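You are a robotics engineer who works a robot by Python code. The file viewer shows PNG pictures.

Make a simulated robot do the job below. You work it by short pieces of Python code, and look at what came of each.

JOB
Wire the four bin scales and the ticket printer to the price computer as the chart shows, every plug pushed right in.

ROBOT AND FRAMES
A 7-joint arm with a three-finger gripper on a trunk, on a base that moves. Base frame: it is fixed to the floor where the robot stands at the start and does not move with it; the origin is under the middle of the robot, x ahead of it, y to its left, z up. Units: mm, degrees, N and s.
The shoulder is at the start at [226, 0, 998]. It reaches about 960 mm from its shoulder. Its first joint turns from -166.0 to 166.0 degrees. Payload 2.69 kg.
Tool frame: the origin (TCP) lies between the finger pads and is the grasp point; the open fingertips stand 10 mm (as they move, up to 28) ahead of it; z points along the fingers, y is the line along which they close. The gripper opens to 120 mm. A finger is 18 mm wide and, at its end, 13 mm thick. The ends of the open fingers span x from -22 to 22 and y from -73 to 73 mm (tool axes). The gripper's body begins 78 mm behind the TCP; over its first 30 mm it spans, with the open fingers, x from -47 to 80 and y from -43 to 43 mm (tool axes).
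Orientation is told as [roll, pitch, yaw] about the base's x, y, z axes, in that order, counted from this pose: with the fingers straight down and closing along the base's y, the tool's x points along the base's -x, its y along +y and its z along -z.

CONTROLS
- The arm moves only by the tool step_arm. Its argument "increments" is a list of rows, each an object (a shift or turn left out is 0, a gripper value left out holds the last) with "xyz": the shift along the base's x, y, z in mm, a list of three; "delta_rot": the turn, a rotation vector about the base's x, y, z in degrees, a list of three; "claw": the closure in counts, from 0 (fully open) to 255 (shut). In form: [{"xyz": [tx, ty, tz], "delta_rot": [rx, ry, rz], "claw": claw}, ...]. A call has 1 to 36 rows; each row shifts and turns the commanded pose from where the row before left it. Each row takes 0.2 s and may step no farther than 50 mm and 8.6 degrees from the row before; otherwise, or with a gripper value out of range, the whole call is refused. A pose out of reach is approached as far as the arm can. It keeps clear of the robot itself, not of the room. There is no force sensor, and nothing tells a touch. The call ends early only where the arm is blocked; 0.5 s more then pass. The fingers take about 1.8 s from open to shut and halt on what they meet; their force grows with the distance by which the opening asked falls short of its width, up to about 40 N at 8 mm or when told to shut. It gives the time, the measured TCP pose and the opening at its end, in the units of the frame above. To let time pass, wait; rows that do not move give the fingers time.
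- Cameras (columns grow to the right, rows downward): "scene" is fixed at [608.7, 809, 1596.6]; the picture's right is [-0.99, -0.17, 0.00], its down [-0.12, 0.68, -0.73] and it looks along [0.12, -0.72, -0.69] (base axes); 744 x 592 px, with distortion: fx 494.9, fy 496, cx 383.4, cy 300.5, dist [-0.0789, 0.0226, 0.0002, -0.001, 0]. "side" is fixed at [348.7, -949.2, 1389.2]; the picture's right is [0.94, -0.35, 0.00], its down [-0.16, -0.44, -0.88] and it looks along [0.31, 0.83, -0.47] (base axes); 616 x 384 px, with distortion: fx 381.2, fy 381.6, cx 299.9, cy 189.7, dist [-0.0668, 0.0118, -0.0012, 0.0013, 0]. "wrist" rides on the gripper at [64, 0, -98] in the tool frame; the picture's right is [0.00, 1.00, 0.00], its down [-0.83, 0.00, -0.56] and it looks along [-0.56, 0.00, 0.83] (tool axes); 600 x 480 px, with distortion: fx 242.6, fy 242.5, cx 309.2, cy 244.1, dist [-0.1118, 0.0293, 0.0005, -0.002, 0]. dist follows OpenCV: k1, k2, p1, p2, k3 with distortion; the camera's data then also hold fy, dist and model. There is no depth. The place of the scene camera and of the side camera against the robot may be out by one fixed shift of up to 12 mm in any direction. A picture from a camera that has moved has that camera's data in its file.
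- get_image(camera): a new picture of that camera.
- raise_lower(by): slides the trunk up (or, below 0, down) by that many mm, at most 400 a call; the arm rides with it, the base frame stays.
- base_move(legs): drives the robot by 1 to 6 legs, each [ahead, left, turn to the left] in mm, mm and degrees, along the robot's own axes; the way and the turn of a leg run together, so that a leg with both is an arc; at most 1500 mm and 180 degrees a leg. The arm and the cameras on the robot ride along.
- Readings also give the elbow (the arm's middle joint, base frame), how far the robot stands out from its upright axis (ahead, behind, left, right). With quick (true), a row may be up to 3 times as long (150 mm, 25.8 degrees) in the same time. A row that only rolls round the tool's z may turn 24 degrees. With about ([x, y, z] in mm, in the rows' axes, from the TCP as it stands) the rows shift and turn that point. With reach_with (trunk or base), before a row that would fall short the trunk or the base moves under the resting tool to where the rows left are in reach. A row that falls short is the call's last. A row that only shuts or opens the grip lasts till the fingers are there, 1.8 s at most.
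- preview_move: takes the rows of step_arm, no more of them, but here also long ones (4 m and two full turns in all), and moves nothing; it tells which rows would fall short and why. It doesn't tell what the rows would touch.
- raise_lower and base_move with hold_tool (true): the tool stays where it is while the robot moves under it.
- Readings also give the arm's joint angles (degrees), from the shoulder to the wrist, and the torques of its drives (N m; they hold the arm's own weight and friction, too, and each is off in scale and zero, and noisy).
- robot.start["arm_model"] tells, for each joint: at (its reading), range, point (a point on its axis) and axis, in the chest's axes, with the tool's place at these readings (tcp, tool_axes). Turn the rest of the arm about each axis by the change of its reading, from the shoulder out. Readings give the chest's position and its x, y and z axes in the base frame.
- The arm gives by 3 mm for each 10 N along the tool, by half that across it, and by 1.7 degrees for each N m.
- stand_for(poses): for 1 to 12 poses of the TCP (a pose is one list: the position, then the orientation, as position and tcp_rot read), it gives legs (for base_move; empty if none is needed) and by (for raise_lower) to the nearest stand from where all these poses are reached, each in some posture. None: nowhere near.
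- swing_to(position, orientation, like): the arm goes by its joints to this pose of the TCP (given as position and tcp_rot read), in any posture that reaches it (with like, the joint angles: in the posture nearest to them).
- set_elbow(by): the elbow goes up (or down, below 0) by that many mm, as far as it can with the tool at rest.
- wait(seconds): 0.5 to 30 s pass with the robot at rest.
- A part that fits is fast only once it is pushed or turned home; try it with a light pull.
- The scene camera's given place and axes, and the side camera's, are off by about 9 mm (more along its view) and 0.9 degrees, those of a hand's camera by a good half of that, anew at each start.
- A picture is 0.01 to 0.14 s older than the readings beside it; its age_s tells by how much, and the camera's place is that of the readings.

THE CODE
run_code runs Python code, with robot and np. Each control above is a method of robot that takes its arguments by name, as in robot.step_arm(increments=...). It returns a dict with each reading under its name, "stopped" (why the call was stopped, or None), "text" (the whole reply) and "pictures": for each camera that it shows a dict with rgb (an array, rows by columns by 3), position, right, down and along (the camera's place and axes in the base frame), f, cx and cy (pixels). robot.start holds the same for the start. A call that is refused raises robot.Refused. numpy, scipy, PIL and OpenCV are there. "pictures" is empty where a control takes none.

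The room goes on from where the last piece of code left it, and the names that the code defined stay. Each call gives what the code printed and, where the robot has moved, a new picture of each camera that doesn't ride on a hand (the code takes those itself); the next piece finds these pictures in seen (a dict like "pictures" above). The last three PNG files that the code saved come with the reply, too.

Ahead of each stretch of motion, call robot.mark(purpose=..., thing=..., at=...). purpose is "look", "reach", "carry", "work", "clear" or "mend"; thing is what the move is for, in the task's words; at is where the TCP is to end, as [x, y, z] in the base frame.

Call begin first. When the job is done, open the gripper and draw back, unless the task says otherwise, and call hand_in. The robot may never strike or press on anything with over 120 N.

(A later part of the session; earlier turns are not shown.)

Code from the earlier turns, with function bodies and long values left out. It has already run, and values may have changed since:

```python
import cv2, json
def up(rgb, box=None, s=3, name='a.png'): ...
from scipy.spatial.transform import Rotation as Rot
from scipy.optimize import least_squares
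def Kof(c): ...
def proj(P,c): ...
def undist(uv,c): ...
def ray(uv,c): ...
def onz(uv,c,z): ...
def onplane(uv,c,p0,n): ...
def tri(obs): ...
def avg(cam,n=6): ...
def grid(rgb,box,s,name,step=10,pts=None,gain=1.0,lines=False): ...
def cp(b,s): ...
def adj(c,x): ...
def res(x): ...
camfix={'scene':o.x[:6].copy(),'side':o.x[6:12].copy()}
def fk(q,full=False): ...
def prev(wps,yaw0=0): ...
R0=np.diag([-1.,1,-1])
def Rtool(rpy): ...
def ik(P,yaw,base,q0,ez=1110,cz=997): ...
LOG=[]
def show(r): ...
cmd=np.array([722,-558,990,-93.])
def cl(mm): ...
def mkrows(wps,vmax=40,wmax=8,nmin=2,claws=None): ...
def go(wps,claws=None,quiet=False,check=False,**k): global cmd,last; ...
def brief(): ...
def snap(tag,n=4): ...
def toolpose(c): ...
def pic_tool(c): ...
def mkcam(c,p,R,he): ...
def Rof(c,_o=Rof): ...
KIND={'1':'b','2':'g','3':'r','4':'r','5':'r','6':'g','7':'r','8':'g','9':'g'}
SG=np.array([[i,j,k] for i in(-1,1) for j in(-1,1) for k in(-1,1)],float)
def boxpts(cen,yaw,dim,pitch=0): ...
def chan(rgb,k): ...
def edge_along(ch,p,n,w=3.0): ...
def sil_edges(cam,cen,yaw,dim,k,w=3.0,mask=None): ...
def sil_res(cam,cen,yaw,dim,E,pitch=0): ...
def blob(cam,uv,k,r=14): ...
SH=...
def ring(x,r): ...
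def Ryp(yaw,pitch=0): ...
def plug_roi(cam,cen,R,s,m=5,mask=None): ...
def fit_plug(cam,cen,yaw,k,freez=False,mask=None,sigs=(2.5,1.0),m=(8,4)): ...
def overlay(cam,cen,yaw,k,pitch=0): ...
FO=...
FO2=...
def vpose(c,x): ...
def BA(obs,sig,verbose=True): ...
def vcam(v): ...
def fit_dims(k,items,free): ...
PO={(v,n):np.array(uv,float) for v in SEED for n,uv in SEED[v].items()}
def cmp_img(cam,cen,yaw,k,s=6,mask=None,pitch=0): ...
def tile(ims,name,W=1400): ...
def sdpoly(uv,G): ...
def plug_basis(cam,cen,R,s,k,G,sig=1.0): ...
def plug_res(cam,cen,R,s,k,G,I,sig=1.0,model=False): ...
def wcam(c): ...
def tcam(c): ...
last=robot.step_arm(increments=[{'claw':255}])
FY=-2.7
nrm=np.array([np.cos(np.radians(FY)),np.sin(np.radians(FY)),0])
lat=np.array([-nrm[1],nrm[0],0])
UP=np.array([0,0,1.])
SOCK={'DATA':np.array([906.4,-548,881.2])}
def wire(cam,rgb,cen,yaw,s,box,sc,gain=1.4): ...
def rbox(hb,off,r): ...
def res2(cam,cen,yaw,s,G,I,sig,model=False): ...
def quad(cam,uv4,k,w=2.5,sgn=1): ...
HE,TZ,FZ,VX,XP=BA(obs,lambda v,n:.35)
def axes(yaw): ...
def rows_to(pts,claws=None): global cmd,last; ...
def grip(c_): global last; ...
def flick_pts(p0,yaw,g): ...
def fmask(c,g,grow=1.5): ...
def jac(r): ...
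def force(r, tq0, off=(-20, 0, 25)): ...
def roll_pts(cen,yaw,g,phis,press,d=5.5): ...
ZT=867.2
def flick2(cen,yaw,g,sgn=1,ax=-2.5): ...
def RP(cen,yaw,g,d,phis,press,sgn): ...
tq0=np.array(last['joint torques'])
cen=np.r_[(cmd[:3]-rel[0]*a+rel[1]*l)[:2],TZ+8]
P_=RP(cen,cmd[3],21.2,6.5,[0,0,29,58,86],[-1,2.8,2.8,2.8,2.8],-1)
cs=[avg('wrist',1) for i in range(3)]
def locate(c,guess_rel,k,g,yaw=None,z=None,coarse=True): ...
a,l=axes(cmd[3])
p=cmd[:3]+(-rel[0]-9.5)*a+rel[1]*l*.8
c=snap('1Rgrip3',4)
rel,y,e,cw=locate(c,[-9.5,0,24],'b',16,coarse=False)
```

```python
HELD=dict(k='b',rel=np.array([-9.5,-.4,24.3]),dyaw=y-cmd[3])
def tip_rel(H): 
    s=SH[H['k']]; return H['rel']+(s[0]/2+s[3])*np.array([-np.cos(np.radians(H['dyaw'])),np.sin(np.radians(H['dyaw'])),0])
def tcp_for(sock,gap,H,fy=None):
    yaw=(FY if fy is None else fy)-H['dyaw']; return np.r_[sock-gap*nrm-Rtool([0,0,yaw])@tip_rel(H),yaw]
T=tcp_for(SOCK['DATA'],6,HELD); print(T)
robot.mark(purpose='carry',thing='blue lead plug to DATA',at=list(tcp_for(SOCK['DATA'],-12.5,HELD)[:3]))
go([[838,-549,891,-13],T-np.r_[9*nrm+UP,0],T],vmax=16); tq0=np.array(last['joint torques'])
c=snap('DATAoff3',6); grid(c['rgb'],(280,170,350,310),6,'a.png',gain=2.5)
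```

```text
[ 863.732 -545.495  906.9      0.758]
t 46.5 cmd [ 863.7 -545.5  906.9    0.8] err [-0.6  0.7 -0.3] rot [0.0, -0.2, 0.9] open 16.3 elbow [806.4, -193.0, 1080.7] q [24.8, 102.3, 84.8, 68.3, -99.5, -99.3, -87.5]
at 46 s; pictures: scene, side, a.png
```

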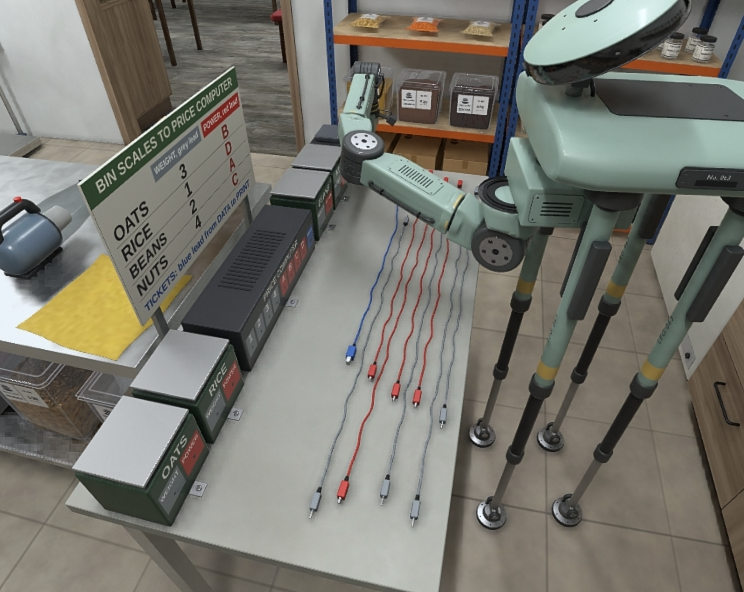

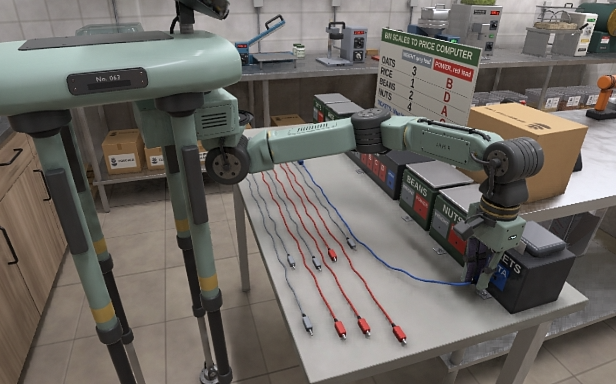

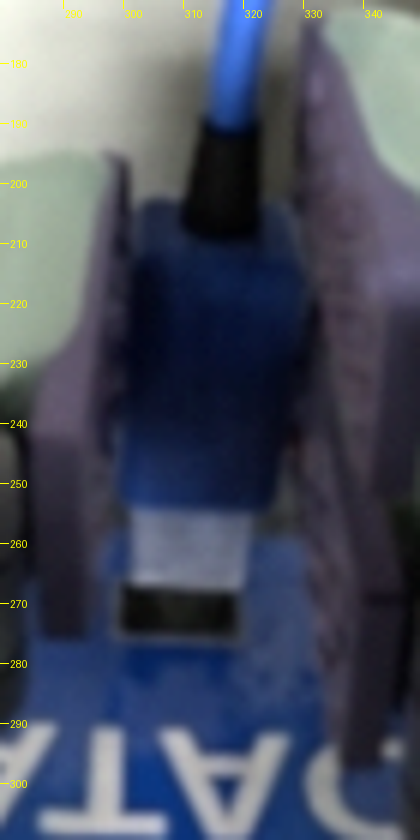

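```python
from scipy.sparse import lil_matrix
def fmask(c,g,grow=1.5,held=False):
    cam=tcam(c); m=np.zeros((480,600),np.uint8)
    def add(P): cv2.fillConvexPoly(m,cv2.convexHull((proj(P,cam)*16).astype(np.int32)),1,shift=4)
    B=lambda x,y,z:np.array([[a,b,c_] for a in x for b in y for c_ in z],float)
    dz=0 if g<60 else -18
    for sy,xs in[(-1,(-9,9)),(1,(4,22)),(1,(-22,-4))]:
        add(B(xs,(sy*g/2,sy*(g/2+13)),(-15+dz,28.6+dz))); xk=(xs[0]-1,xs[1]+1)
        add(B(xk,(sy*(g/2+5),sy*(g/2+22)),(-24+dz,-6+dz)))
        add(np.vstack([B(xs,(sy*(g/2+3),sy*(g/2+20)),(-20+dz,)),B(xs,(sy*(12+g*.1),sy*(36+g*.2)),(-66,))]))
    if held: add(B((-40,20),(-8,8),(17,33)))
    m[376:]=1
    return cv2.dilate(m,np.ones((3,3),np.uint8),iterations=int(round(grow)))>0
O_=np.array([905.7,-547.3,0])
LAB={'DATA':(0,'b','s'),'NUTS_P':(118.8,'r','s'),'NUTS_W':(183.8,'l','s'),'BEANS_P':(265,'r','s'),'BEANS_W':(330,'l','s'),'PRINT':(420.5,'b','p'),'D':(471,'r','c'),'C':(513.5,'r','c'),'B':(556,'r','c'),'A':(599,'r','c'),
'4':(647.5,'l','c'),'3':(690,'l','c'),'2':(732.7,'l','c'),'1':(775.3,'l','c'),'RICE_P':(868,'r','s'),'RICE_W':(933,'l','s'),'OATS_P':(1014,'r','s'),'OATS_W':(1079,'l','s')}
LN=list(LAB)
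# map: depth, yaw, z0, z1, widths s,c,p, bias px (chroma, grey), z0c,z1c, u's
MP=np.r_[0,FY,868.6,918.6,56,37,38,0,0,0,0,[LAB[n][0] for n in LN]]
def face(mp,u,z):
    a,l=axes(mp[1]); return O_+mp[0]*a+np.outer(u,l)+np.outer(z,UP)
def lab_edges(mp,i,e,s):
    n=LN[i]; w=mp[4+'scp'.index(LAB[n][2])]/2; u0=mp[11+i]; z0,z1=mp[2:4]+(0 if LAB[n][2]=='s' else mp[9:11]); s=np.asarray(s,float)
    if e<2: return face(mp,u0-w+2*w*s,np.full(len(s),(z0,z1)[e]))
    return face(mp,np.full(len(s),u0+(-w,w)[e-2]),z0+(z1-z0)*s)
def blend(c):
    p,R=pic_tool(c); r=c['read']; pr=np.array(r['position']); Rr=Rtool(r['tcp_rot']); pm=(p+pr)/2; Rm=Rot.from_matrix([R,Rr]).mean().as_matrix()
    if 'cmd' in c and np.linalg.norm(pm-c['cmd'][:3])<2.2: return .6*pm+.4*c['cmd'][:3],Rm,.45
    return pm,Rm,.6
def vp(c,x):
    p,R,_=c['bl']; return p+x[:3],Rot.from_rotvec(np.radians(x[3:6])).as_matrix()@R
def sample_edges(c,cam,mp,w=2.5):
    m=fmask(c,c['read']['opening'],2,held=c['read']['opening']<18); out=[]
    chs={'r':chan(c['rgb'],'r'),'b':chan(c['rgb'],'b'),'l':c['rgb'].astype(float).mean(2)}
    for i,n in enumerate(LN):
        ctr=face(mp,[mp[11+i]],[893])[0]; d=ctr-cam['position']
        if d@cam['along']<.45*np.linalg.norm(d) or np.linalg.norm(d)>480: continue
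        cu=proj(ctr,cam)[0]
        for e in range(4):
            ends=proj(lab_edges(mp,i,e,[0,1]),cam); N=int(np.clip(np.linalg.norm(ends[1]-ends[0])/3,0,24))
            if N<3: continue
            ss=np.linspace(.1,.9,N); uv=proj(lab_edges(mp,i,e,ss),cam); t=proj(lab_edges(mp,i,e,ss+.01),cam)-uv; nn=np.c_[t[:,1],-t[:,0]]/np.linalg.norm(t,axis=1)[:,None]; nn*=np.sign(((uv-cu)*nn).sum(1))[:,None]
            for s,p,n_ in zip(ss,uv,nn):
                if not(5<p[0]<594 and 5<p[1]<474) or m[int(p[1]),int(p[0])]: continue
                if LAB[n][1]=='l' and e>=2 and s>.5: continue
                q,g=edge_along(chs[LAB[n][1]],p,n_,w)
                if q is not None and g>(2.5 if LAB[n][1]=='l' else 4): out.append((i,e,s,q[0],q[1],n_[0],n_[1]))
    return np.array(out).reshape(-1,7)
def edge_res(cam,mp,E):
    i=E[:,0].astype(int); e=E[:,1].astype(int); s=E[:,2]; ty=np.array(['scp'.index(LAB[n][2]) for n in LN])[i]; gr=np.array([LAB[n][1]=='l' for n in LN])[i]
    w=mp[4+ty]/2; z0=mp[2]+(ty>0)*mp[9]; z1=mp[3]+(ty>0)*mp[10]
    u=mp[11+i]+np.where(e<2,-w+2*w*s,np.where(e==2,-w,w)); z=np.where(e==0,z0,np.where(e==1,z1,z0+(z1-z0)*s))
    return ((E[:,3:5]-proj(face(mp,u,z),cam))*E[:,5:7]).sum(1)-np.where(gr,mp[8],mp[7])
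MP0=MP.copy()
def pnp(c,x0=None,ws=(4,2.5,2)):
    c['bl']=blend(c); x=np.zeros(6) if x0 is None else x0
    for w in ws:
        E=sample_edges(c,mkcam(c,*vp(c,x),HE),MP,w)
        if len(E)<10: c['E']=E; c['x']=x; return x,None,0
        o=least_squares(lambda x:np.r_[edge_res(mkcam(c,*vp(c,x),HE),MP,E)/.45,x[:3]/c['bl'][2],x[3:]/.1],x,loss='soft_l1',f_scale=1); x=o.x
    c['E']=E; c['x']=x; return x,np.sqrt(np.diag(np.linalg.inv(o.jac.T@o.jac))),np.median(np.abs(o.fun))*.45
def BA2(vs,verbose=True):
    global HE,MP,TZ,XP
    allv=sorted(set(vs)|{v for v,n in PO}); nv=len(allv); pn=sorted({n for v,n in PO}); nm=len(MP); b0=8+nm; b1_=b0+6*nv
    for v in allv:
        if 'x' not in LOG[v]: LOG[v]['bl']=blend(LOG[v]); LOG[v]['x']=np.zeros(6)
    sp=np.r_[3,.5,3,3,3,3,3,.4,.4,.7,.7,np.full(len(LN),4.)]
    def f(x,pat=False):
        he=x[:6]; mp=x[8:b0]; X=x[b1_:].reshape(-1,3); cam=mkcam(LOG[0],np.zeros(3),np.eye(3),he)
        r=[np.r_[he[:3]/4,he[3:]/.4,(mp-MP0)/sp,(proj([a for a,b in FO],cam)-np.array([b for a,b in FO])).ravel()/1.2,(proj([a+[x[7]] for a,b in FO2],cam)-np.array([b for a,b in FO2])).ravel()/1.2,
           [(X[i,2]-x[6]-SH[KIND[n[0]]][2]/2)/.3 for i,n in enumerate(pn)],(ZT-x[6]-x[7])/.6]]; own=[-1]
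        for j,v in enumerate(allv):
            c=LOG[v]; xv=x[b0+6*j:b0+6*j+6]; cam=mkcam(c,*vp(c,xv),he); rr=[xv[:3]/c['bl'][2],xv[3:]/.1]
            if v in vs and len(c['E']): rr.append(edge_res(cam,mp,c['E'])/.55)
            k=[n for n in pn if (v,n) in PO]
            if k: rr.append((proj(X[[pn.index(n) for n in k]],cam)-np.array([PO[v,n] for n in k])).ravel()/.35)
            r.append(np.concatenate(rr)); own.append(j)
        if pat:
            S=lil_matrix((sum(map(len,r)),len(x)),dtype=int); o=0
            for rr,j in zip(r,own):
                S[o:o+len(rr),:b0]=1; S[o:o+len(rr),b1_:]=1
                if j>=0: S[o:o+len(rr),b0+6*j:b0+6*j+6]=1
                o+=len(rr)
            return S
        return np.concatenate(r)
    x=np.r_[HE,TZ,28.4,MP,np.concatenate([LOG[v]['x'] for v in allv]),np.concatenate([XP[n] for n in pn])]
    from scipy.optimize._numdiff import approx_derivative,group_columns
    S=f(x,True).tocsc(); grp=group_columns(S)
    for it in range(6):
        r=f(x); J=approx_derivative(f,x,method='2-point',abs_step=1e-4,f0=r,sparsity=(S,grp)).toarray(); w=1/np.sqrt(1+(r/1.2)**2)
        Hh=J.T@(J*w[:,None]); x=x-np.linalg.solve(Hh,J.T@(w*r))
    sd=np.sqrt(np.diag(np.linalg.inv(Hh))); HE=x[:6]; TZ=x[6]; MP=x[8:b0].copy()
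    for j,v in enumerate(allv): LOG[v]['x']=x[b0+6*j:b0+6*j+6].copy()
    XP.update(dict(zip(pn,x[b1_:].reshape(-1,3))))
    if verbose: print('he,table,tip',x[:8],'sd',sd[:8]); print('map',MP[:11],'\n',dict(zip(LN,MP[11:].round(1).tolist()))); print('sd',sd[8:19],'med',np.median(np.abs(r)))
VS=[i for i,x in enumerate(LOG) if x['tag'] in('standA','1Rhigh','DATAoff','1Rset','1Rflick','DATAoff2','1Rgrip2','1Rtop3','DATAoff3')]
for it in range(2):
    for v in VS: r_=pnp(LOG[v],LOG[v].get('x'))
    BA2(VS)
for v in VS: print(LOG[v]['tag'],len(LOG[v]['E']),LOG[v]['x'])
tile([grid(LOG[v]['rgb'],(140,230,600,390),3,None,step=50,gain=1.5,pts=LOG[v]['E'][:,3:5]) for v in(1,VS[-1])],'a.png')
```

```text
he,table,tip [ -3.291  -3.412   1.8     0.05   -0.316  -0.216 838.12   28.845] sd [0.29  0.264 0.457 0.062 0.081 0.089 0.628 0.682]
map [  0.098  -2.515 868.883 918.925  56.083  37.     38.      0.208   0.16    0.      0.   ] 
 {'DATA': 0.2, 'NUTS_P': 118.9, 'NUTS_W': 182.9, 'BEANS_P': 265.6, 'BEANS_W': 329.3, 'PRINT': 420.5, 'D': 471.0, 'C': 513.5, 'B': 556.0, 'A': 599.0, '4': 647.5, '3': 690.0, '2': 732.7, '1': 775.3, 'RICE_P': 868.0, 'RICE_W': 933.0, 'OATS_P': 1014.0, 'OATS_W': 1079.0}
sd [0.448 0.119 0.614 0.53  0.235 3.    3.    0.087 0.081 0.7   0.7  ] med 0.12838042934302502
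he,table,tip [ -3.126  -3.665   1.804  -0.028  -0.372  -0.234 838.123  28.86 ] sd [0.289 0.262 0.459 0.061 0.08  0.089 0.627 0.68 ]
map [ -0.156  -2.582 869.143 919.225  56.03   37.     37.658   0.19    0.109  -0.203   0.   ] 
 {'DATA': 0.2, 'NUTS_P': 118.9, 'NUTS_W': 182.8, 'BEANS_P': 265.6, 'BEANS_W': 329.4, 'PRINT': 421.8, 'D': 471.0, 'C': 513.5, 'B': 556.0, 'A': 599.0, '4': 647.5, '3': 690.0, '2': 732.7, '1': 775.3, 'RICE_P': 868.0, 'RICE_W': 933.0, 'OATS_P': 1014.0, 'OATS_W': 1079.0}
sd [0.442 0.118 0.611 0.529 0.233 3.    2.84  0.086 0.08  0.606 0.7  ] med 0.11136856608171619
standA 163 [-0.214  0.137  0.747 -0.018 -0.038 -0.022]
1Rhigh 79 [ 0.055 -0.155 -0.088 -0.027  0.034  0.009]
DATAoff 112 [-0.032 -0.467 -0.154  0.077  0.044 -0.067]
1Rset 77 [ 0.064 -0.036 -0.077  0.028  0.013 -0.016]
1Rflick 97 [-0.169 -0.016  0.004 -0.023  0.008  0.036]
1Rflick 97 [-0.179 -0.021 -0.005 -0.019  0.006  0.035]
1Rgrip2 72 [ 0.34  -0.186 -0.195  0.025  0.021 -0.026]
DATAoff2 115 [ 0.005  0.031  0.206  0.006  0.007 -0.   ]
1Rtop3 118 [-0.263  0.493  0.096 -0.019 -0.036  0.063]
DATAoff3 104 [-0.129 -0.004 -0.057  0.022  0.017  0.   ]
at 46 s; pictures: a.png
```

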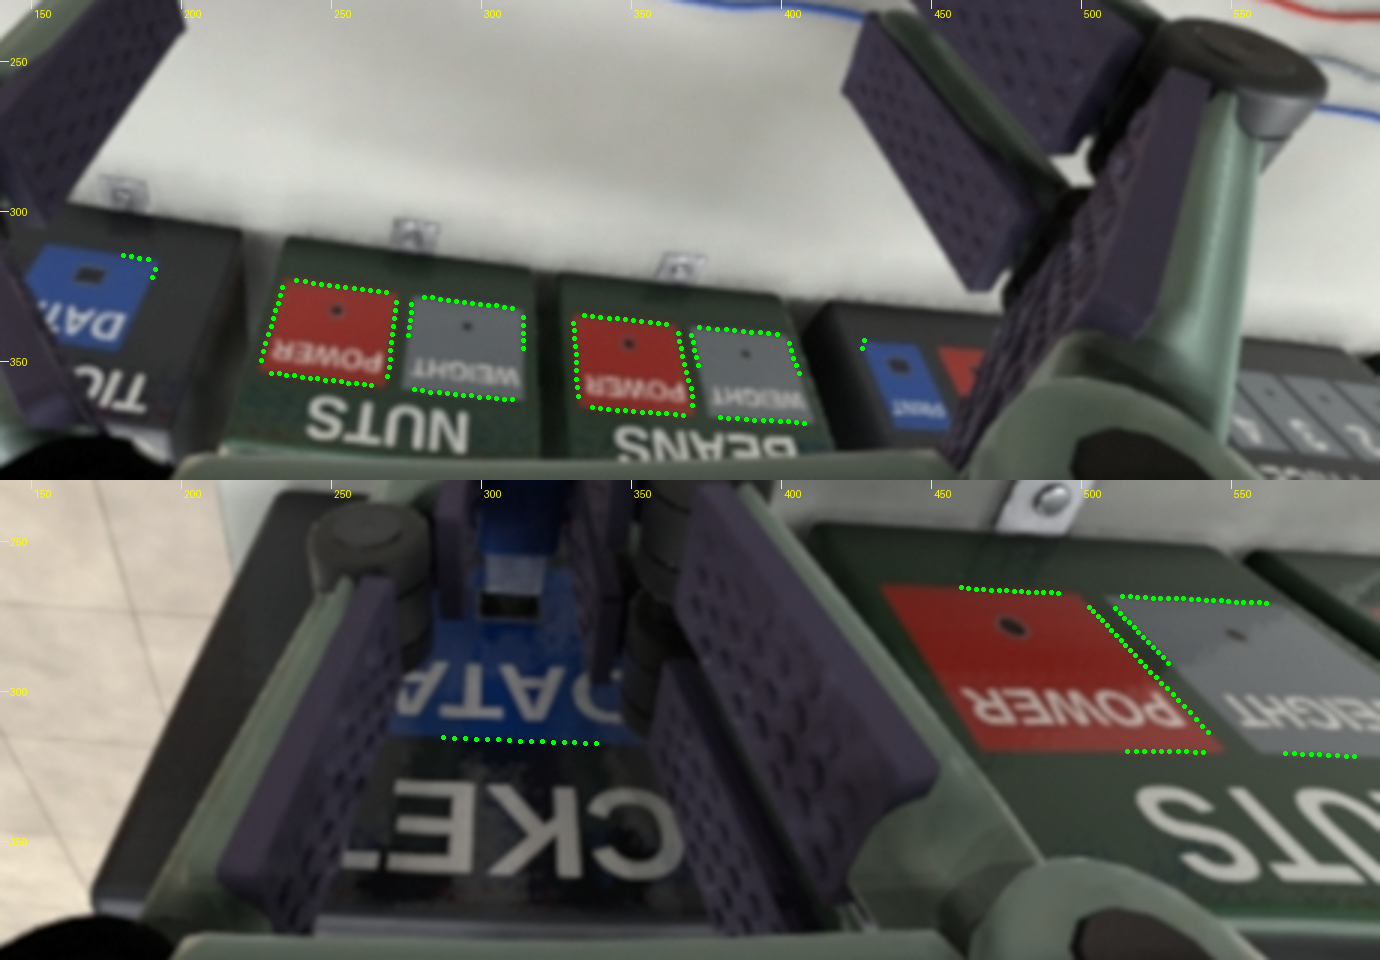

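```python
def pcam(c): return mkcam(c,*vp(c,c['x']),HE)
def setface():
    global FY,nrm,lat
    FY=MP[1]; nrm,lat=axes(FY)
setface()
def onface(uv,cam):
    P=onplane(uv,cam,O_+MP[0]*nrm,nrm); return np.c_[(P-O_)@lat,P[:,2]]
for v in VS:
    x=LOG[v]
    if x['tag'] in('1Rhigh','DATAoff','1Rflick','1Rset'):
        cam=pcam(x); uv=proj(face(MP,[-6.4,6.8,6.8,-6.4],[878.6,878.6,887.6,887.6]),cam); Q=onface(quad(cam,uv,'l',1.8,-1),cam); print(x['tag'],Q.mean(0),np.ptp(Q,axis=0))
cam=pcam(LOG[6]); print('NUTS P',onface((483,279.3),cam))
c=LOG[-1]; cam=pcam(c); pt,Rt=vp(c,c['x'])
def fit_held(c,H,g):
    cam=tcam(c); Rf=np.diag([-1.,1,-1]); camw=mkcam(c,np.zeros(3),Rf,HE)
    cen,y,e=fit_plug(camw,Rf@H['rel'],H['dyaw'],H['k'],mask=fmask(c,g,.6),sigs=(1.,1.),m=(3,3))
    return dict(k=H['k'],rel=Rf@cen,dyaw=y),e,overlay(camw,cen,y,H['k'])
HELD['rel'][2]=24.15
H2,e,ov=fit_held(c,HELD,16.3); print(H2,e,tip_rel(H2))
tip=pt+Rt@tip_rel(H2); print('tip in face coords',(tip-O_)@nrm-MP[0],(tip-O_)@lat,tip[2],'yaw',Rot.from_matrix(Rt@R0).as_euler('xyz',degrees=True)[2]+H2['dyaw'])
pts=list(proj([tip+lat*a+UP*4 for a in(-5.85,5.85)],cam))+list(proj(face(MP,[-6.4,6.8,6.8,-6.4],[878.6,878.6,887.6,887.6]),cam))+list(ov)
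grid(c['rgb'],(285,230,345,290),12,'a.png',gain=2.5,pts=pts,step=5)
```

```text
1Rhigh [  0.22  882.792] [12.266  7.873]
DATAoff [ -0.073 882.719] [12.187  8.111]
1Rset [  0.193 883.137] [12.37   8.435]
1Rflick [  0.256 882.98 ] [12.349  8.497]
1Rflick [  0.265 882.966] [12.393  8.488]
NUTS P [[119.219 882.924]]
{'k': 'b', 'rel': array([-9.49 , -0.378, 24.15 ]), 'dyaw': np.float64(-3.932310782377482)} 2.309879925899545 [-35.928  -2.195  24.15 ]
tip in face coords -6.100647133287083 0.4265356027968227 882.7739944314695 yaw -3.0326117116687112
at 46 s; pictures: a.png
```

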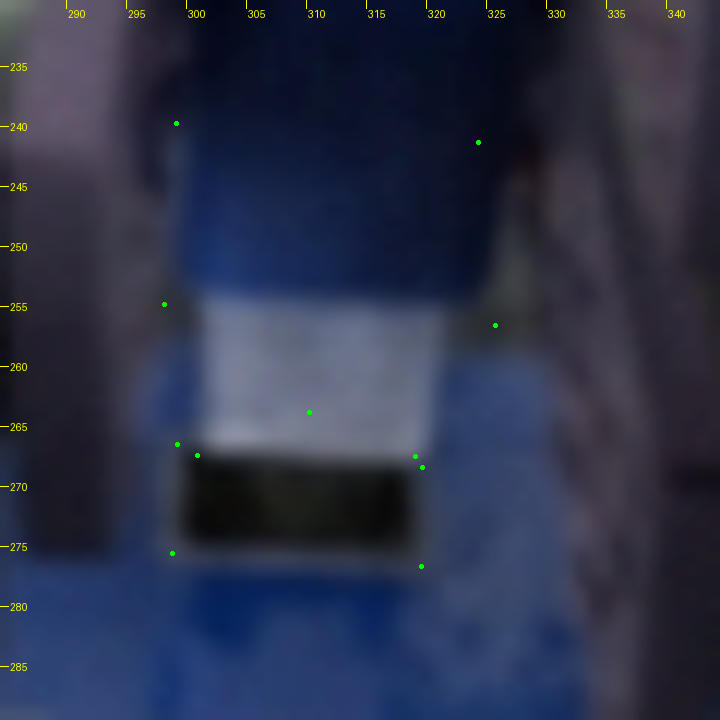

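```python
ZS=882.9
def state(tag,H,show_=None,n=3):
    c=snap(tag,n); pnp(c); pt,Rt=vp(c,c['x']); tip=pt+Rt@tip_rel(H); F=force(last,tq0,tip_rel(H))
    s=np.array([(tip-O_)@nrm-MP[0],(tip-O_)@lat,tip[2]]); Ff=np.array([F@nrm,F@lat,F[2]])
    print(tag,'tip depth,u,z',s.round(2),'F',Ff.round(1),'lag',round(float((cmd[:3]-pt)@nrm),2)); return c,s,Ff
robot.mark(purpose='work',thing='push blue plug into DATA',at=list(cmd[:3]+18.6*nrm))
b=cmd[:3]-.5*lat+.1*UP; y_=cmd[3]+.3
rows_to([np.r_[b+d*nrm,y_] for d in(2,5,7.5,10)])
c,s,F=state('DATAin1',H2); grid(c['rgb'],(285,225,345,290),10,'a.png',gain=2.8,step=5)
```

```text
DATAin1 tip depth,u,z [  2.24  -0.6  882.63] F [ 2.4 -1.   0.4] lag 1.93
at 47 s; pictures: scene, side, a.png
```

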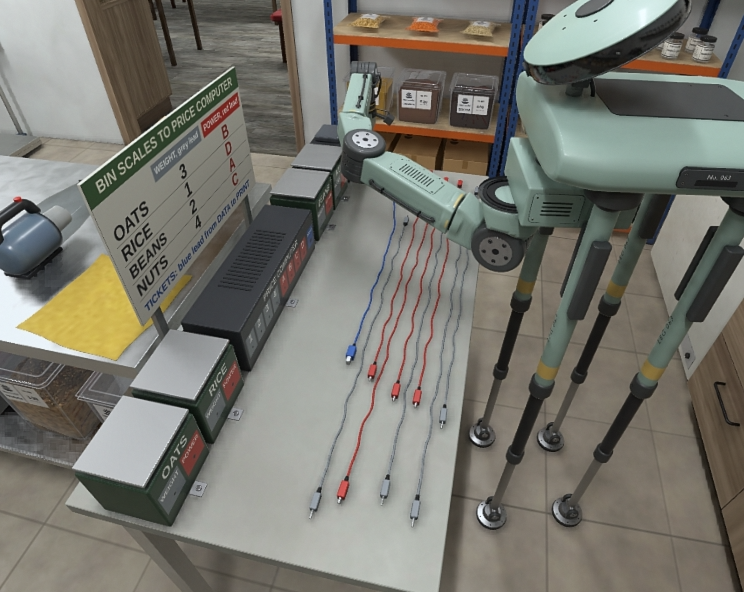

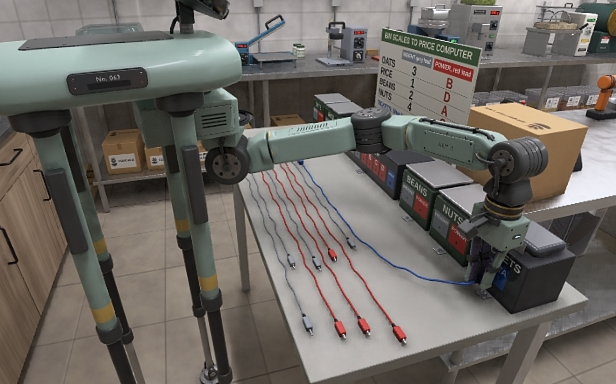

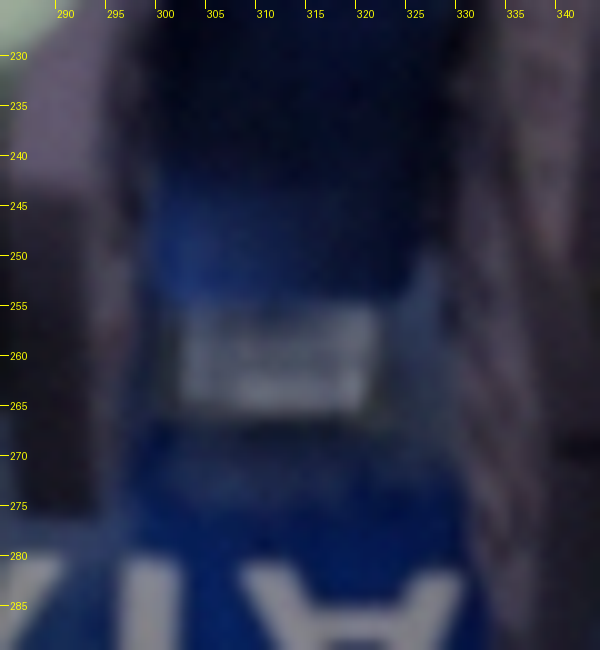

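```python
b=cmd[:3]+.3*lat
rows_to([b+d*nrm for d in(3,6,9,11.5,13.5)])
c,s,F=state('DATAin2',H2); grid(c['rgb'],(285,190,345,290),8,'a.png',gain=2.8,step=5); print(last['joint torques'],last['opening'])
```

```text
DATAin2 tip depth,u,z [ 12.04  -0.85 882.86] F [12.2 -2.6  1.2] lag 5.38
[-3.97, 23.77, -7.3, -5.01, 2.85, 0.95, 0.09] 16.3
at 49 s; pictures: scene, side, a.png
```

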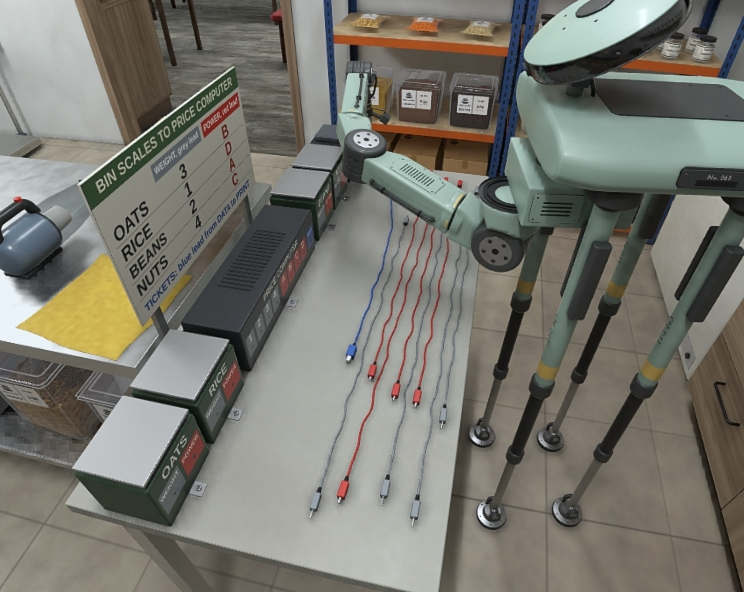

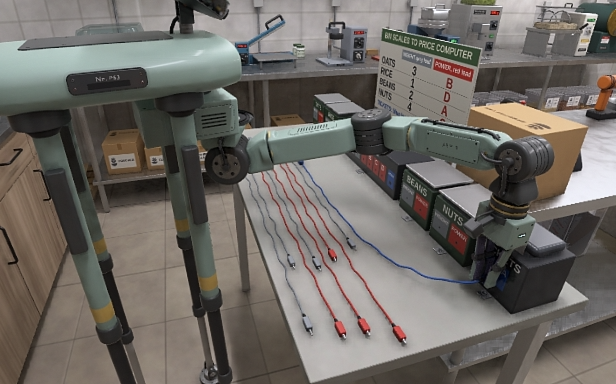

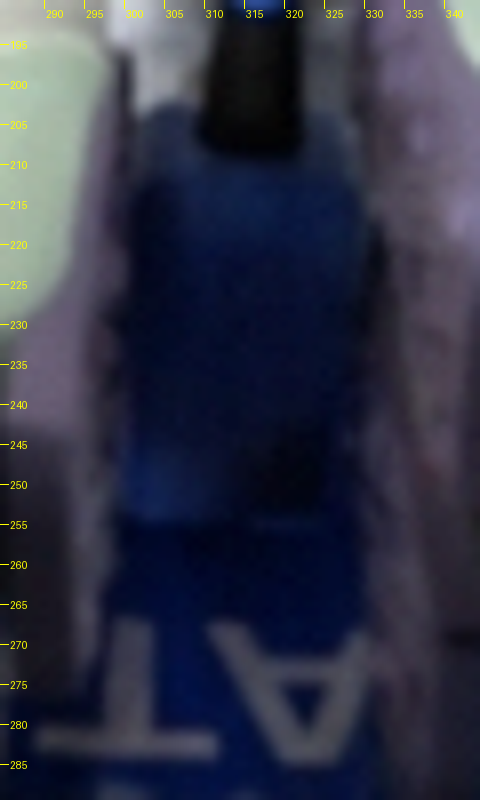

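```python
b=cmd[:3]+.4*lat
rows_to([b+d*nrm for d in(2,3.5)])
c,s,F=state('DATAin3',H2); ia=grid(c['rgb'],(285,190,345,290),7,None,gain=2.8,step=5)
lag=(cmd[:3]-vp(c,c['x'])[0])@nrm; b=cmd[:3]-lag*nrm
robot.mark(purpose='work',thing='light pull on blue plug in DATA',at=list(b))
rows_to([b+d*nrm for d in(3,-1,-2.6)])
c,s,F=state('DATApull',H2); ib=grid(c['rgb'],(285,190,345,290),7,None,gain=2.8,step=5); tile([ia,ib],'a.png')
```

```text
DATAin3 tip depth,u,z [ 12.29  -0.76 882.66] F [18.  -2.6  1.8] lag 8.49
DATApull tip depth,u,z [ 12.25  -0.71 882.8 ] F [-4.6  2.9  1.4] lag -2.09
at 50 s; pictures: scene, side, a.png
```

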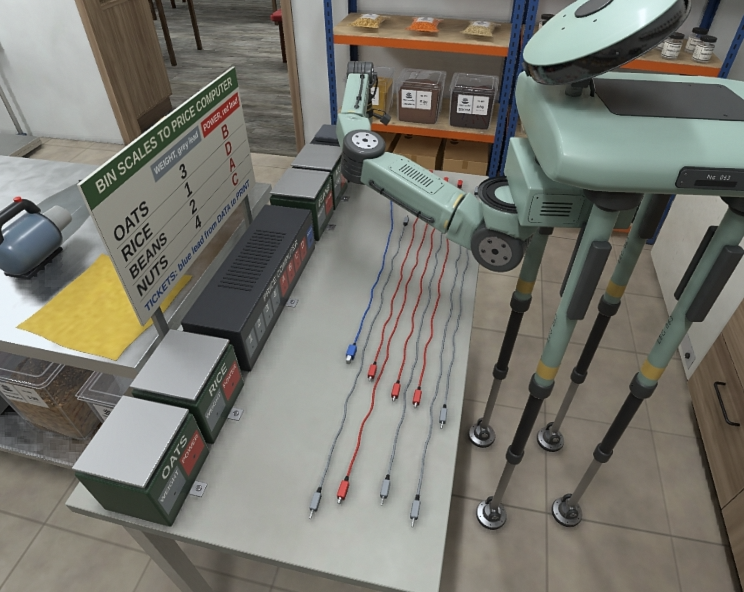

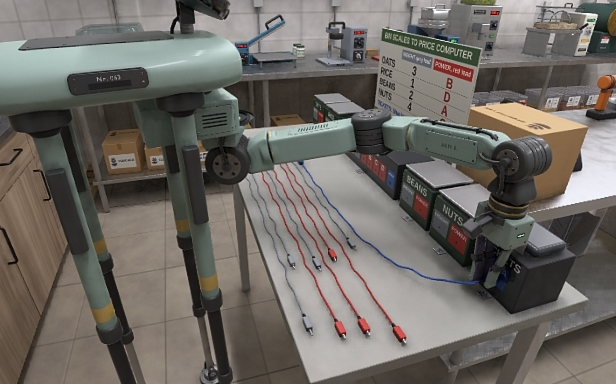

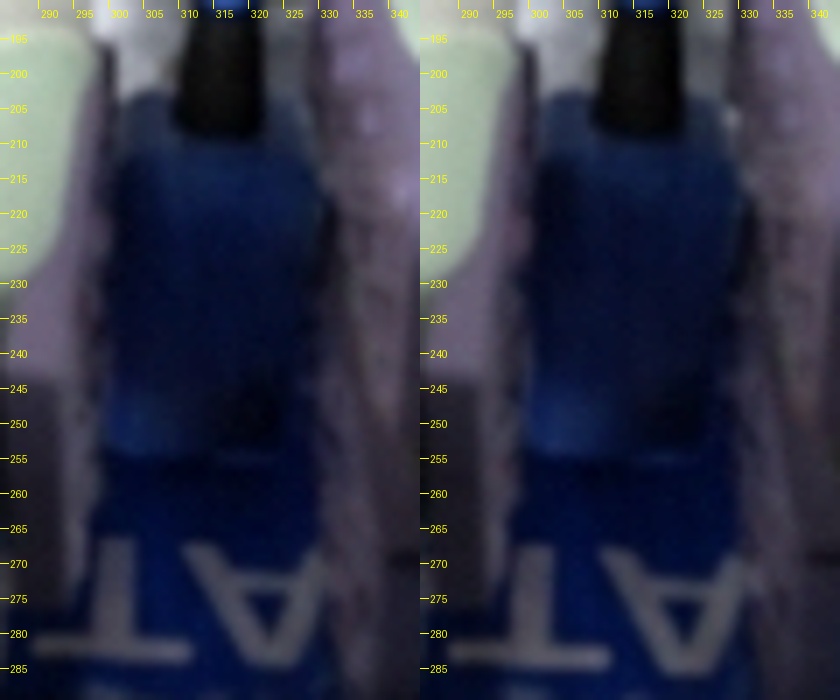

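```python
def fixed(name,n=4):
    c=avg(name,n); d=adj(c,camfix[name]); return d
def fit_fixed(cam,uv,yaw,k,zoff=1.8):
    s=SH[k]; cen=onz(uv,cam,TZ+zoff+s[2]/2)[0]; H_,W_=cam['rgb'].shape[:2]
    for it in range(2):
        q=proj(cen+np.vstack([SG*s[:3]/2,ring(14+s[3],3),ring(-26,3)])@Ryp(yaw).T,cam); lo=(q.min(0)-3).astype(int); hi=(q.max(0)+4).astype(int)
        G=np.mgrid[lo[0]:hi[0],lo[1]:hi[1]].reshape(2,-1).T; G=G[sdpoly(q,G)>-2.5]; I=cam['rgb'][G[:,1],G[:,0]].astype(float); G=G.astype(float)
        o=least_squares(lambda x:res2(cam,cen+[x[0]-1,x[1]-1,0],yaw+x[2]-1,s,G,I,.6),np.ones(3),diff_step=.05); cen=cen+np.r_[o.x[:2]-1,0]; yaw+=o.x[2]-1
    return cen,yaw
sc=fixed('scene'); cen,yaw=fit_fixed(sc,(350,355),87,'bn'); print(cen,yaw)
grid(sc['rgb'],(300,310,460,440),5,'a.png',pts=proj(cen,sc))
```

```text
[759.888 177.578 847.923] 86.44700524640811
at 50 s; pictures: a.png
```

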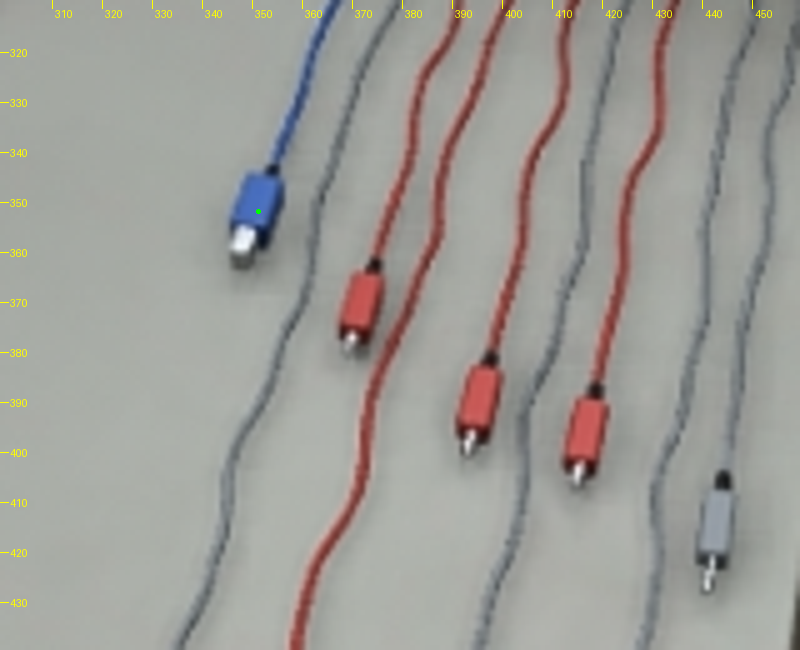

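```python
def release(lag,g=27):
    robot.mark(purpose='clear',thing='let go of the plug',at=list(cmd[:3]-12*nrm+25*UP))
    rows_to([cmd[:3]-(lag+.3)*nrm,cmd[:3]-(lag+.5)*nrm],claws=[(1,cl(g))])
release(-2.1)
b=cmd[:3].copy(); y0=cmd[3]; a,l=axes(86.5); T=np.r_[(np.array([761.5,178.5,0])-9.4*a+6*l)[:2],896,86.5]
robot.mark(purpose='reach',thing='blue lead, left plug',at=list(T[:3]))
go([np.r_[b-8*nrm+14*UP,y0],np.r_[b-45*nrm+32*UP+25*lat,y0+5],[815,-200,945,42],[768,130,930,82],T],claws=[(.6,cl(21.5))],vmax=48,check=True); tq0=np.array(last['joint torques'])
c=snap('1Lpre',4); SH['b'],SH['bw']=SH['bn'].copy(),SH['b'].copy()
rel,y,e,cw=locate(c,[-9.4,-6,50],'b',last['opening']); print(rel,y,e,cw)
grid(c['rgb'],(230,120,400,290),5,'a.png',gain=1.6,pts=overlay(wcam(c),cw,y,'b'))
s=avg('side',6); grid(s['rgb'],(455,250,520,305),12,'b.png',gain=1.8)
```

```text
t 55.1 cmd [754.9 169.5 896.   86.5] err [-1.1  1.1  0.3] rot [-0.2, 0.3, 86.5] open 21.5 elbow [413.6, 290.9, 1071.5] q [-98.2, 100.8, 71.9, 127.8, -109.9, -96.9, -111.2]
[-4.846 -3.125 48.676] 86.084562555354 3.566782196926008 [759.123 174.346 846.523]
at 55 s; pictures: scene, side, a.png, b.png
```

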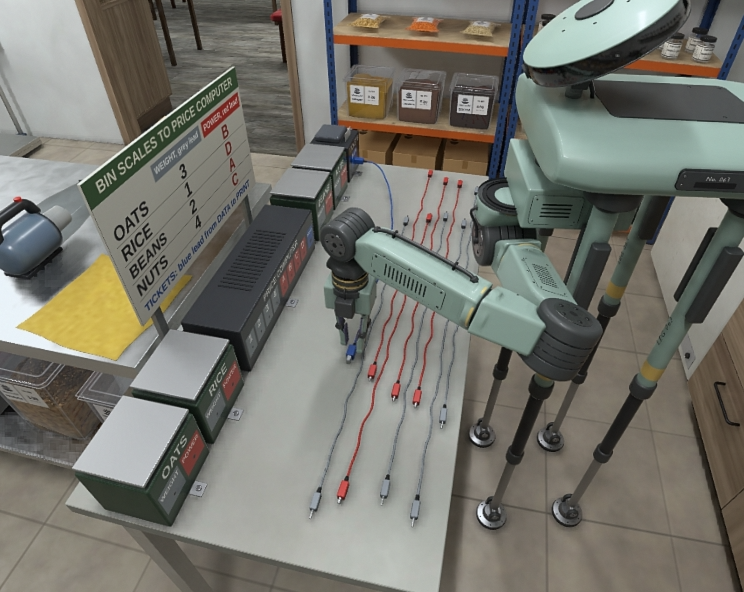

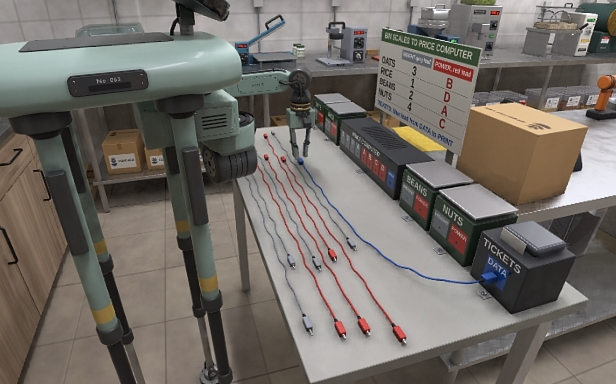

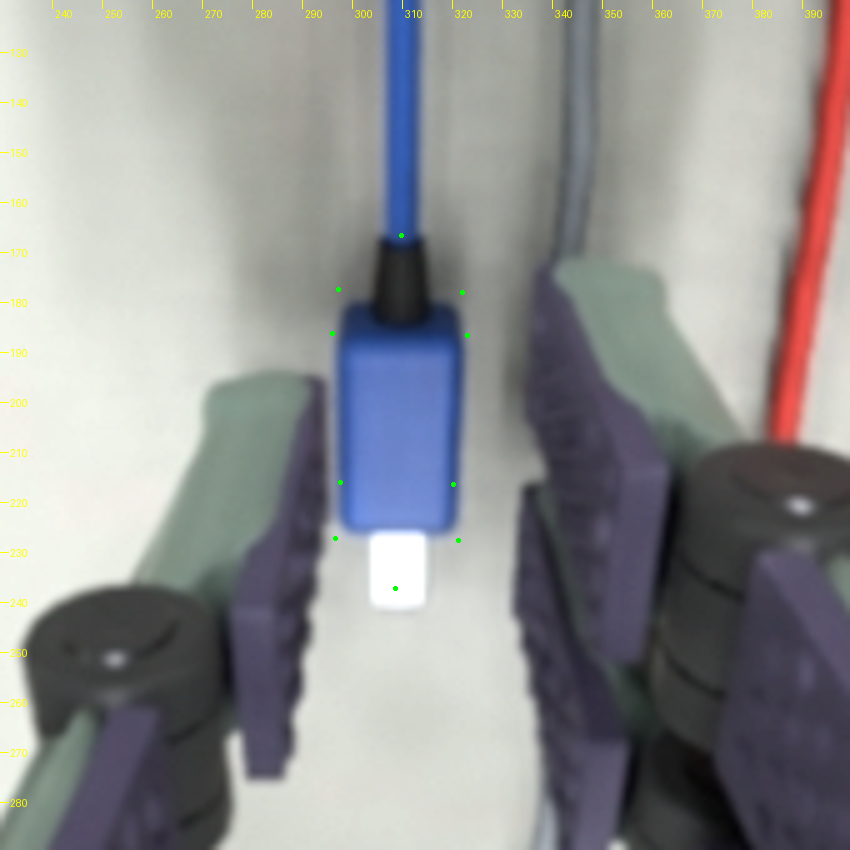

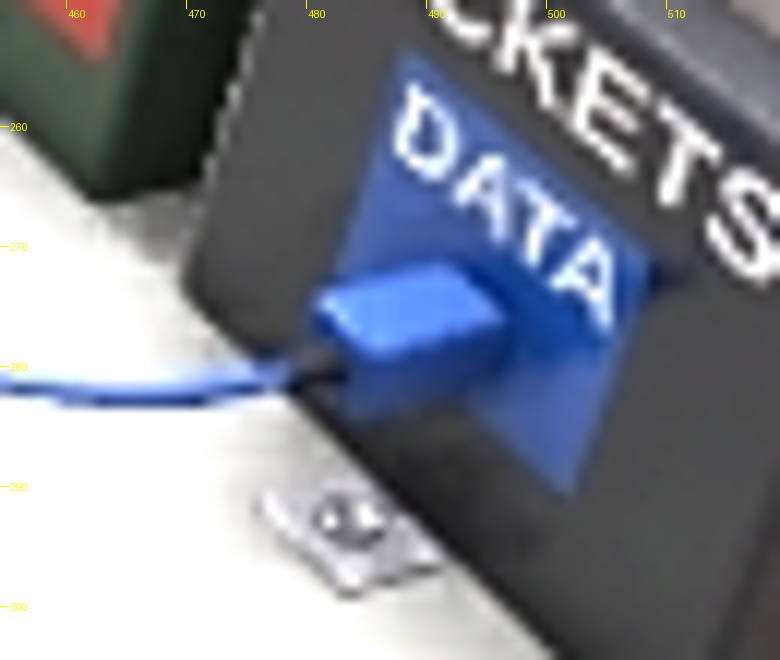

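```python
def locate(c,guess_rel,k,g,yaw=None,z=None,coarse=True):
    c['bl']=blend(c); pt,Rt=vp(c,c.get('x',np.zeros(6))); cam=mkcam(c,pt,Rt,HE); p=pt+Rt@np.array(guess_rel,float); p[2]=TZ+SH[k][2]/2 if z is None else z
    cen,y,e=fit_plug(cam,p,cmd[3] if yaw is None else yaw,k,mask=fmask(c,g,.6),**({} if coarse else dict(sigs=(1.0,1.0),m=(4,4))))
    c['ov']=overlay(cam,cen,y,k); return Rt.T@(cen-pt),y,e,cen
rel,y,e,cw=locate(c,rel,'b',21.5,coarse=False); print(rel,y,cw)
robot.mark(purpose='work',thing='roll the blue plug a quarter turn',at=list(RP(cw,86.2,21.5,6.5,[86],[2.8],-1)[0]))
top=RP(cw,86.2,21.5,7.3,[0],[-2.5],-1)[0]
go([np.r_[top,86.2]],vmax=10); tq0=np.array(last['joint torques'])
c=snap('1Ltop',2); rel,y,e,cw=locate(c,[-9.4,-10,40],'b',21.5); print(rel,y,e,cw)
a,l=axes(cmd[3]); cen=np.r_[(cmd[:3]-rel[0]*a+rel[1]*l)[:2],TZ+8]
assert abs(rel[1]+10)<3 and abs(rel[0]+9.4)<3
P_=RP(cen+.6*-a,cmd[3],21.5,6.5,[0,0,29,58,86],[-1,2.8,2.8,2.8,2.8],-1)
rows_to(P_); brief()
```

```text
[-5.355 -3.087 49.714] 86.15856434366441 [758.336 174.858 846.123]
t 56.4 cmd [747.7 166.1 885.7  86.2] err [ 0.  -0.   0.2] rot [0.1, 0.2, 86.0] open 21.8 elbow [409.9, 289.6, 1068.5] q [-99.0, 99.9, 72.8, 129.6, -109.0, -96.7, -111.4]
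[ -9.334 -10.469  39.102] 85.66676597502462 2.658934880257984 [758.946 174.385 846.123]
t 57.8 cmd [768.3 164.1 873.6  86.2] err [-1.9  0.9  6.6] rot [0.2, -0.1, 86.1] open 24.0 elbow [431.7, 294.8, 1067.4] q [-95.5, 100.0, 74.6, 127.6, -107.5, -96.2, -112.7]
at 58 s; pictures: scene, side
```

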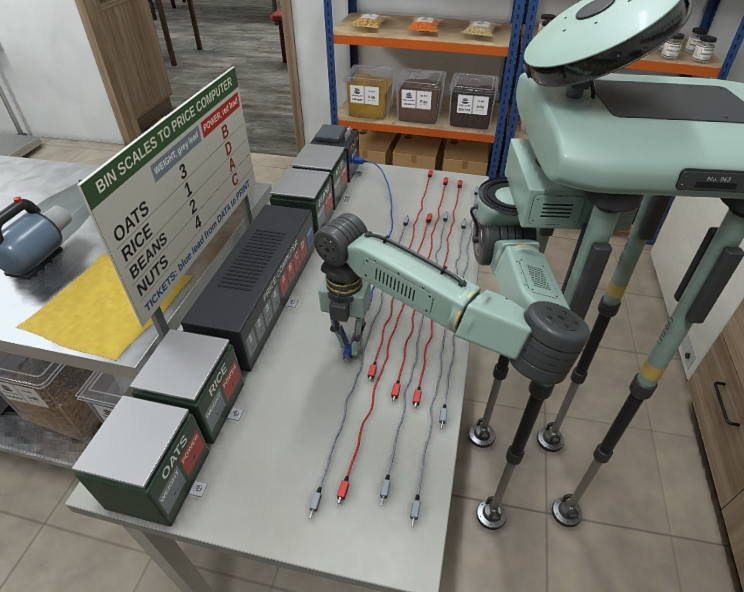

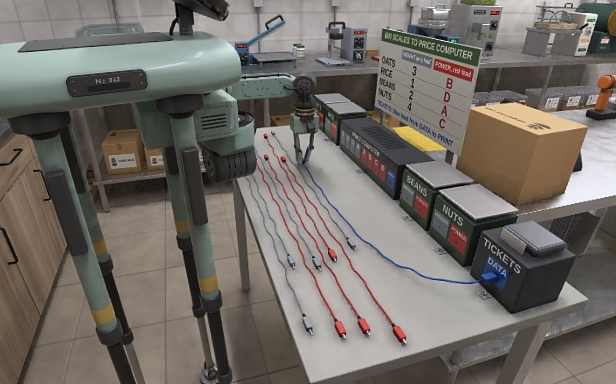

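```python
c=snap('1Lrolled',3); grid(c['rgb'],(260,160,370,290),5,'a.png',gain=1.6)
```

```text
at 58 s; pictures: a.png
```

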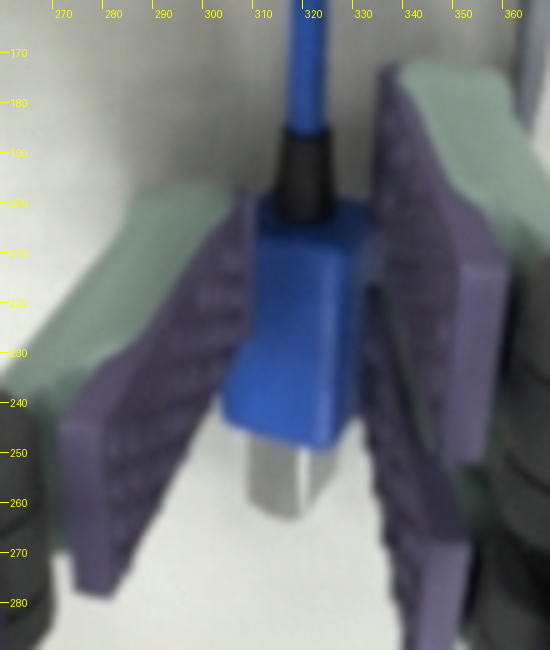

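```python
print(force(last,tq0,(0,-10,28)))
b=cmd[:3].copy()
rows_to([b+2.5*UP-.7*l,b+4.3*UP-1.5*l,b+4.3*UP-2.3*l]); brief(); print(force(last,tq0,(0,-10,28)))
c=snap('1Lroll2',2); grid(c['rgb'],(260,160,370,290),5,'a.png',gain=1.6)
```

```text
[  7.821   1.707 -16.278]
t 59.4 cmd [770.6 164.  877.9  86.2] err [-0.9  0.6  1. ] rot [-0.2, 0.1, 86.2] open 25.3 elbow [436.3, 294.5, 1067.1] q [-95.2, 99.7, 74.7, 127.4, -107.1, -95.8, -112.7]
[ 0.203  0.1   -1.08 ]
at 59 s; pictures: scene, side, a.png
```

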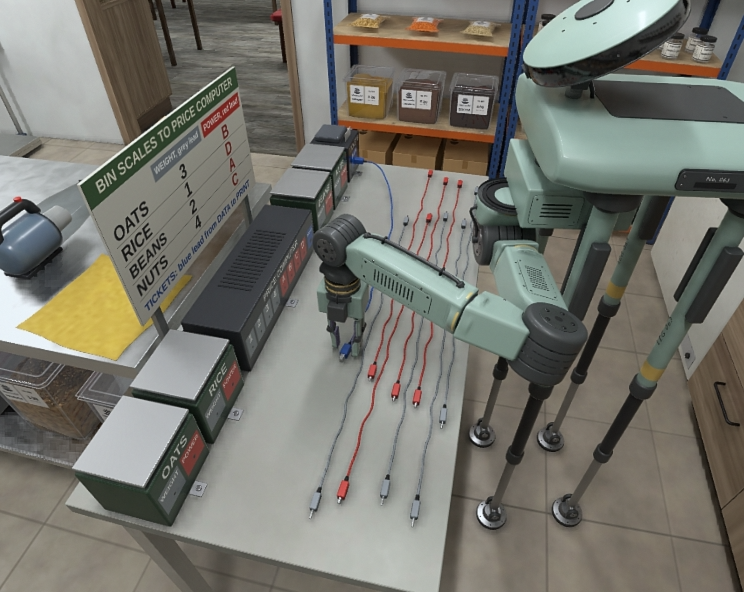

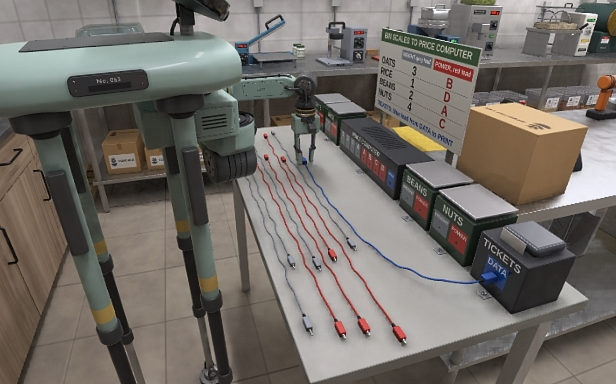

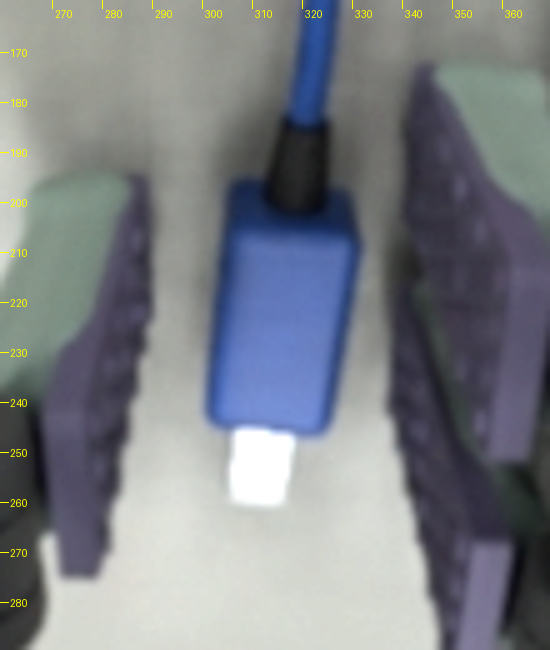

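```python
c=snap('1Lback',3); grid(c['rgb'],(260,160,370,290),4,'a.png',gain=1.6)
rel,y,e,cw=locate(c,[-9,1,32],'b',22); print(rel,y,e,cw)
```

```text
[-9.047  0.74  32.103] 80.97909768166902 4.057059825794284 [770.528 173.464 846.123]
at 59 s; pictures: a.png
```

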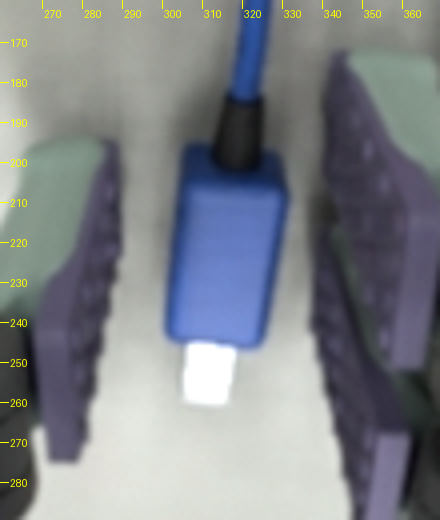

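```python
Y=81.5; b=cmd[:3].copy(); top=RP(cw,Y,21.8,5.2,[0],[-2.5],-1)[0]
go([np.r_[b[:2],884.5,84],np.r_[top,Y]],vmax=8,claws=[(.55,cl(21.8))]); tq0=np.array(last['joint torques'])
c=snap('1Ltop2',2); G_=last['opening']; rel,y,e,cw=locate(c,[-9.4,-8,40],'b',G_); print(rel,y,e,cw,G_)
grid(c['rgb'],(260,160,370,290),4,'a.png',gain=1.6,pts=c['ov'])
```

```text
t 60.6 cmd [761.1 165.4 885.7  81.5] err [-0.6 -0.3 -0.9] rot [-0.3, 0.1, 81.8] open 21.0 elbow [424.4, 296.3, 1069.1] q [-96.7, 99.5, 73.4, 128.4, -107.8, -96.5, -107.9]
[-9.539 -8.01  39.46 ] 79.92306953232914 2.785933831493611 [770.298 173.311 846.123] 21.0
at 61 s; pictures: scene, side, a.png
```

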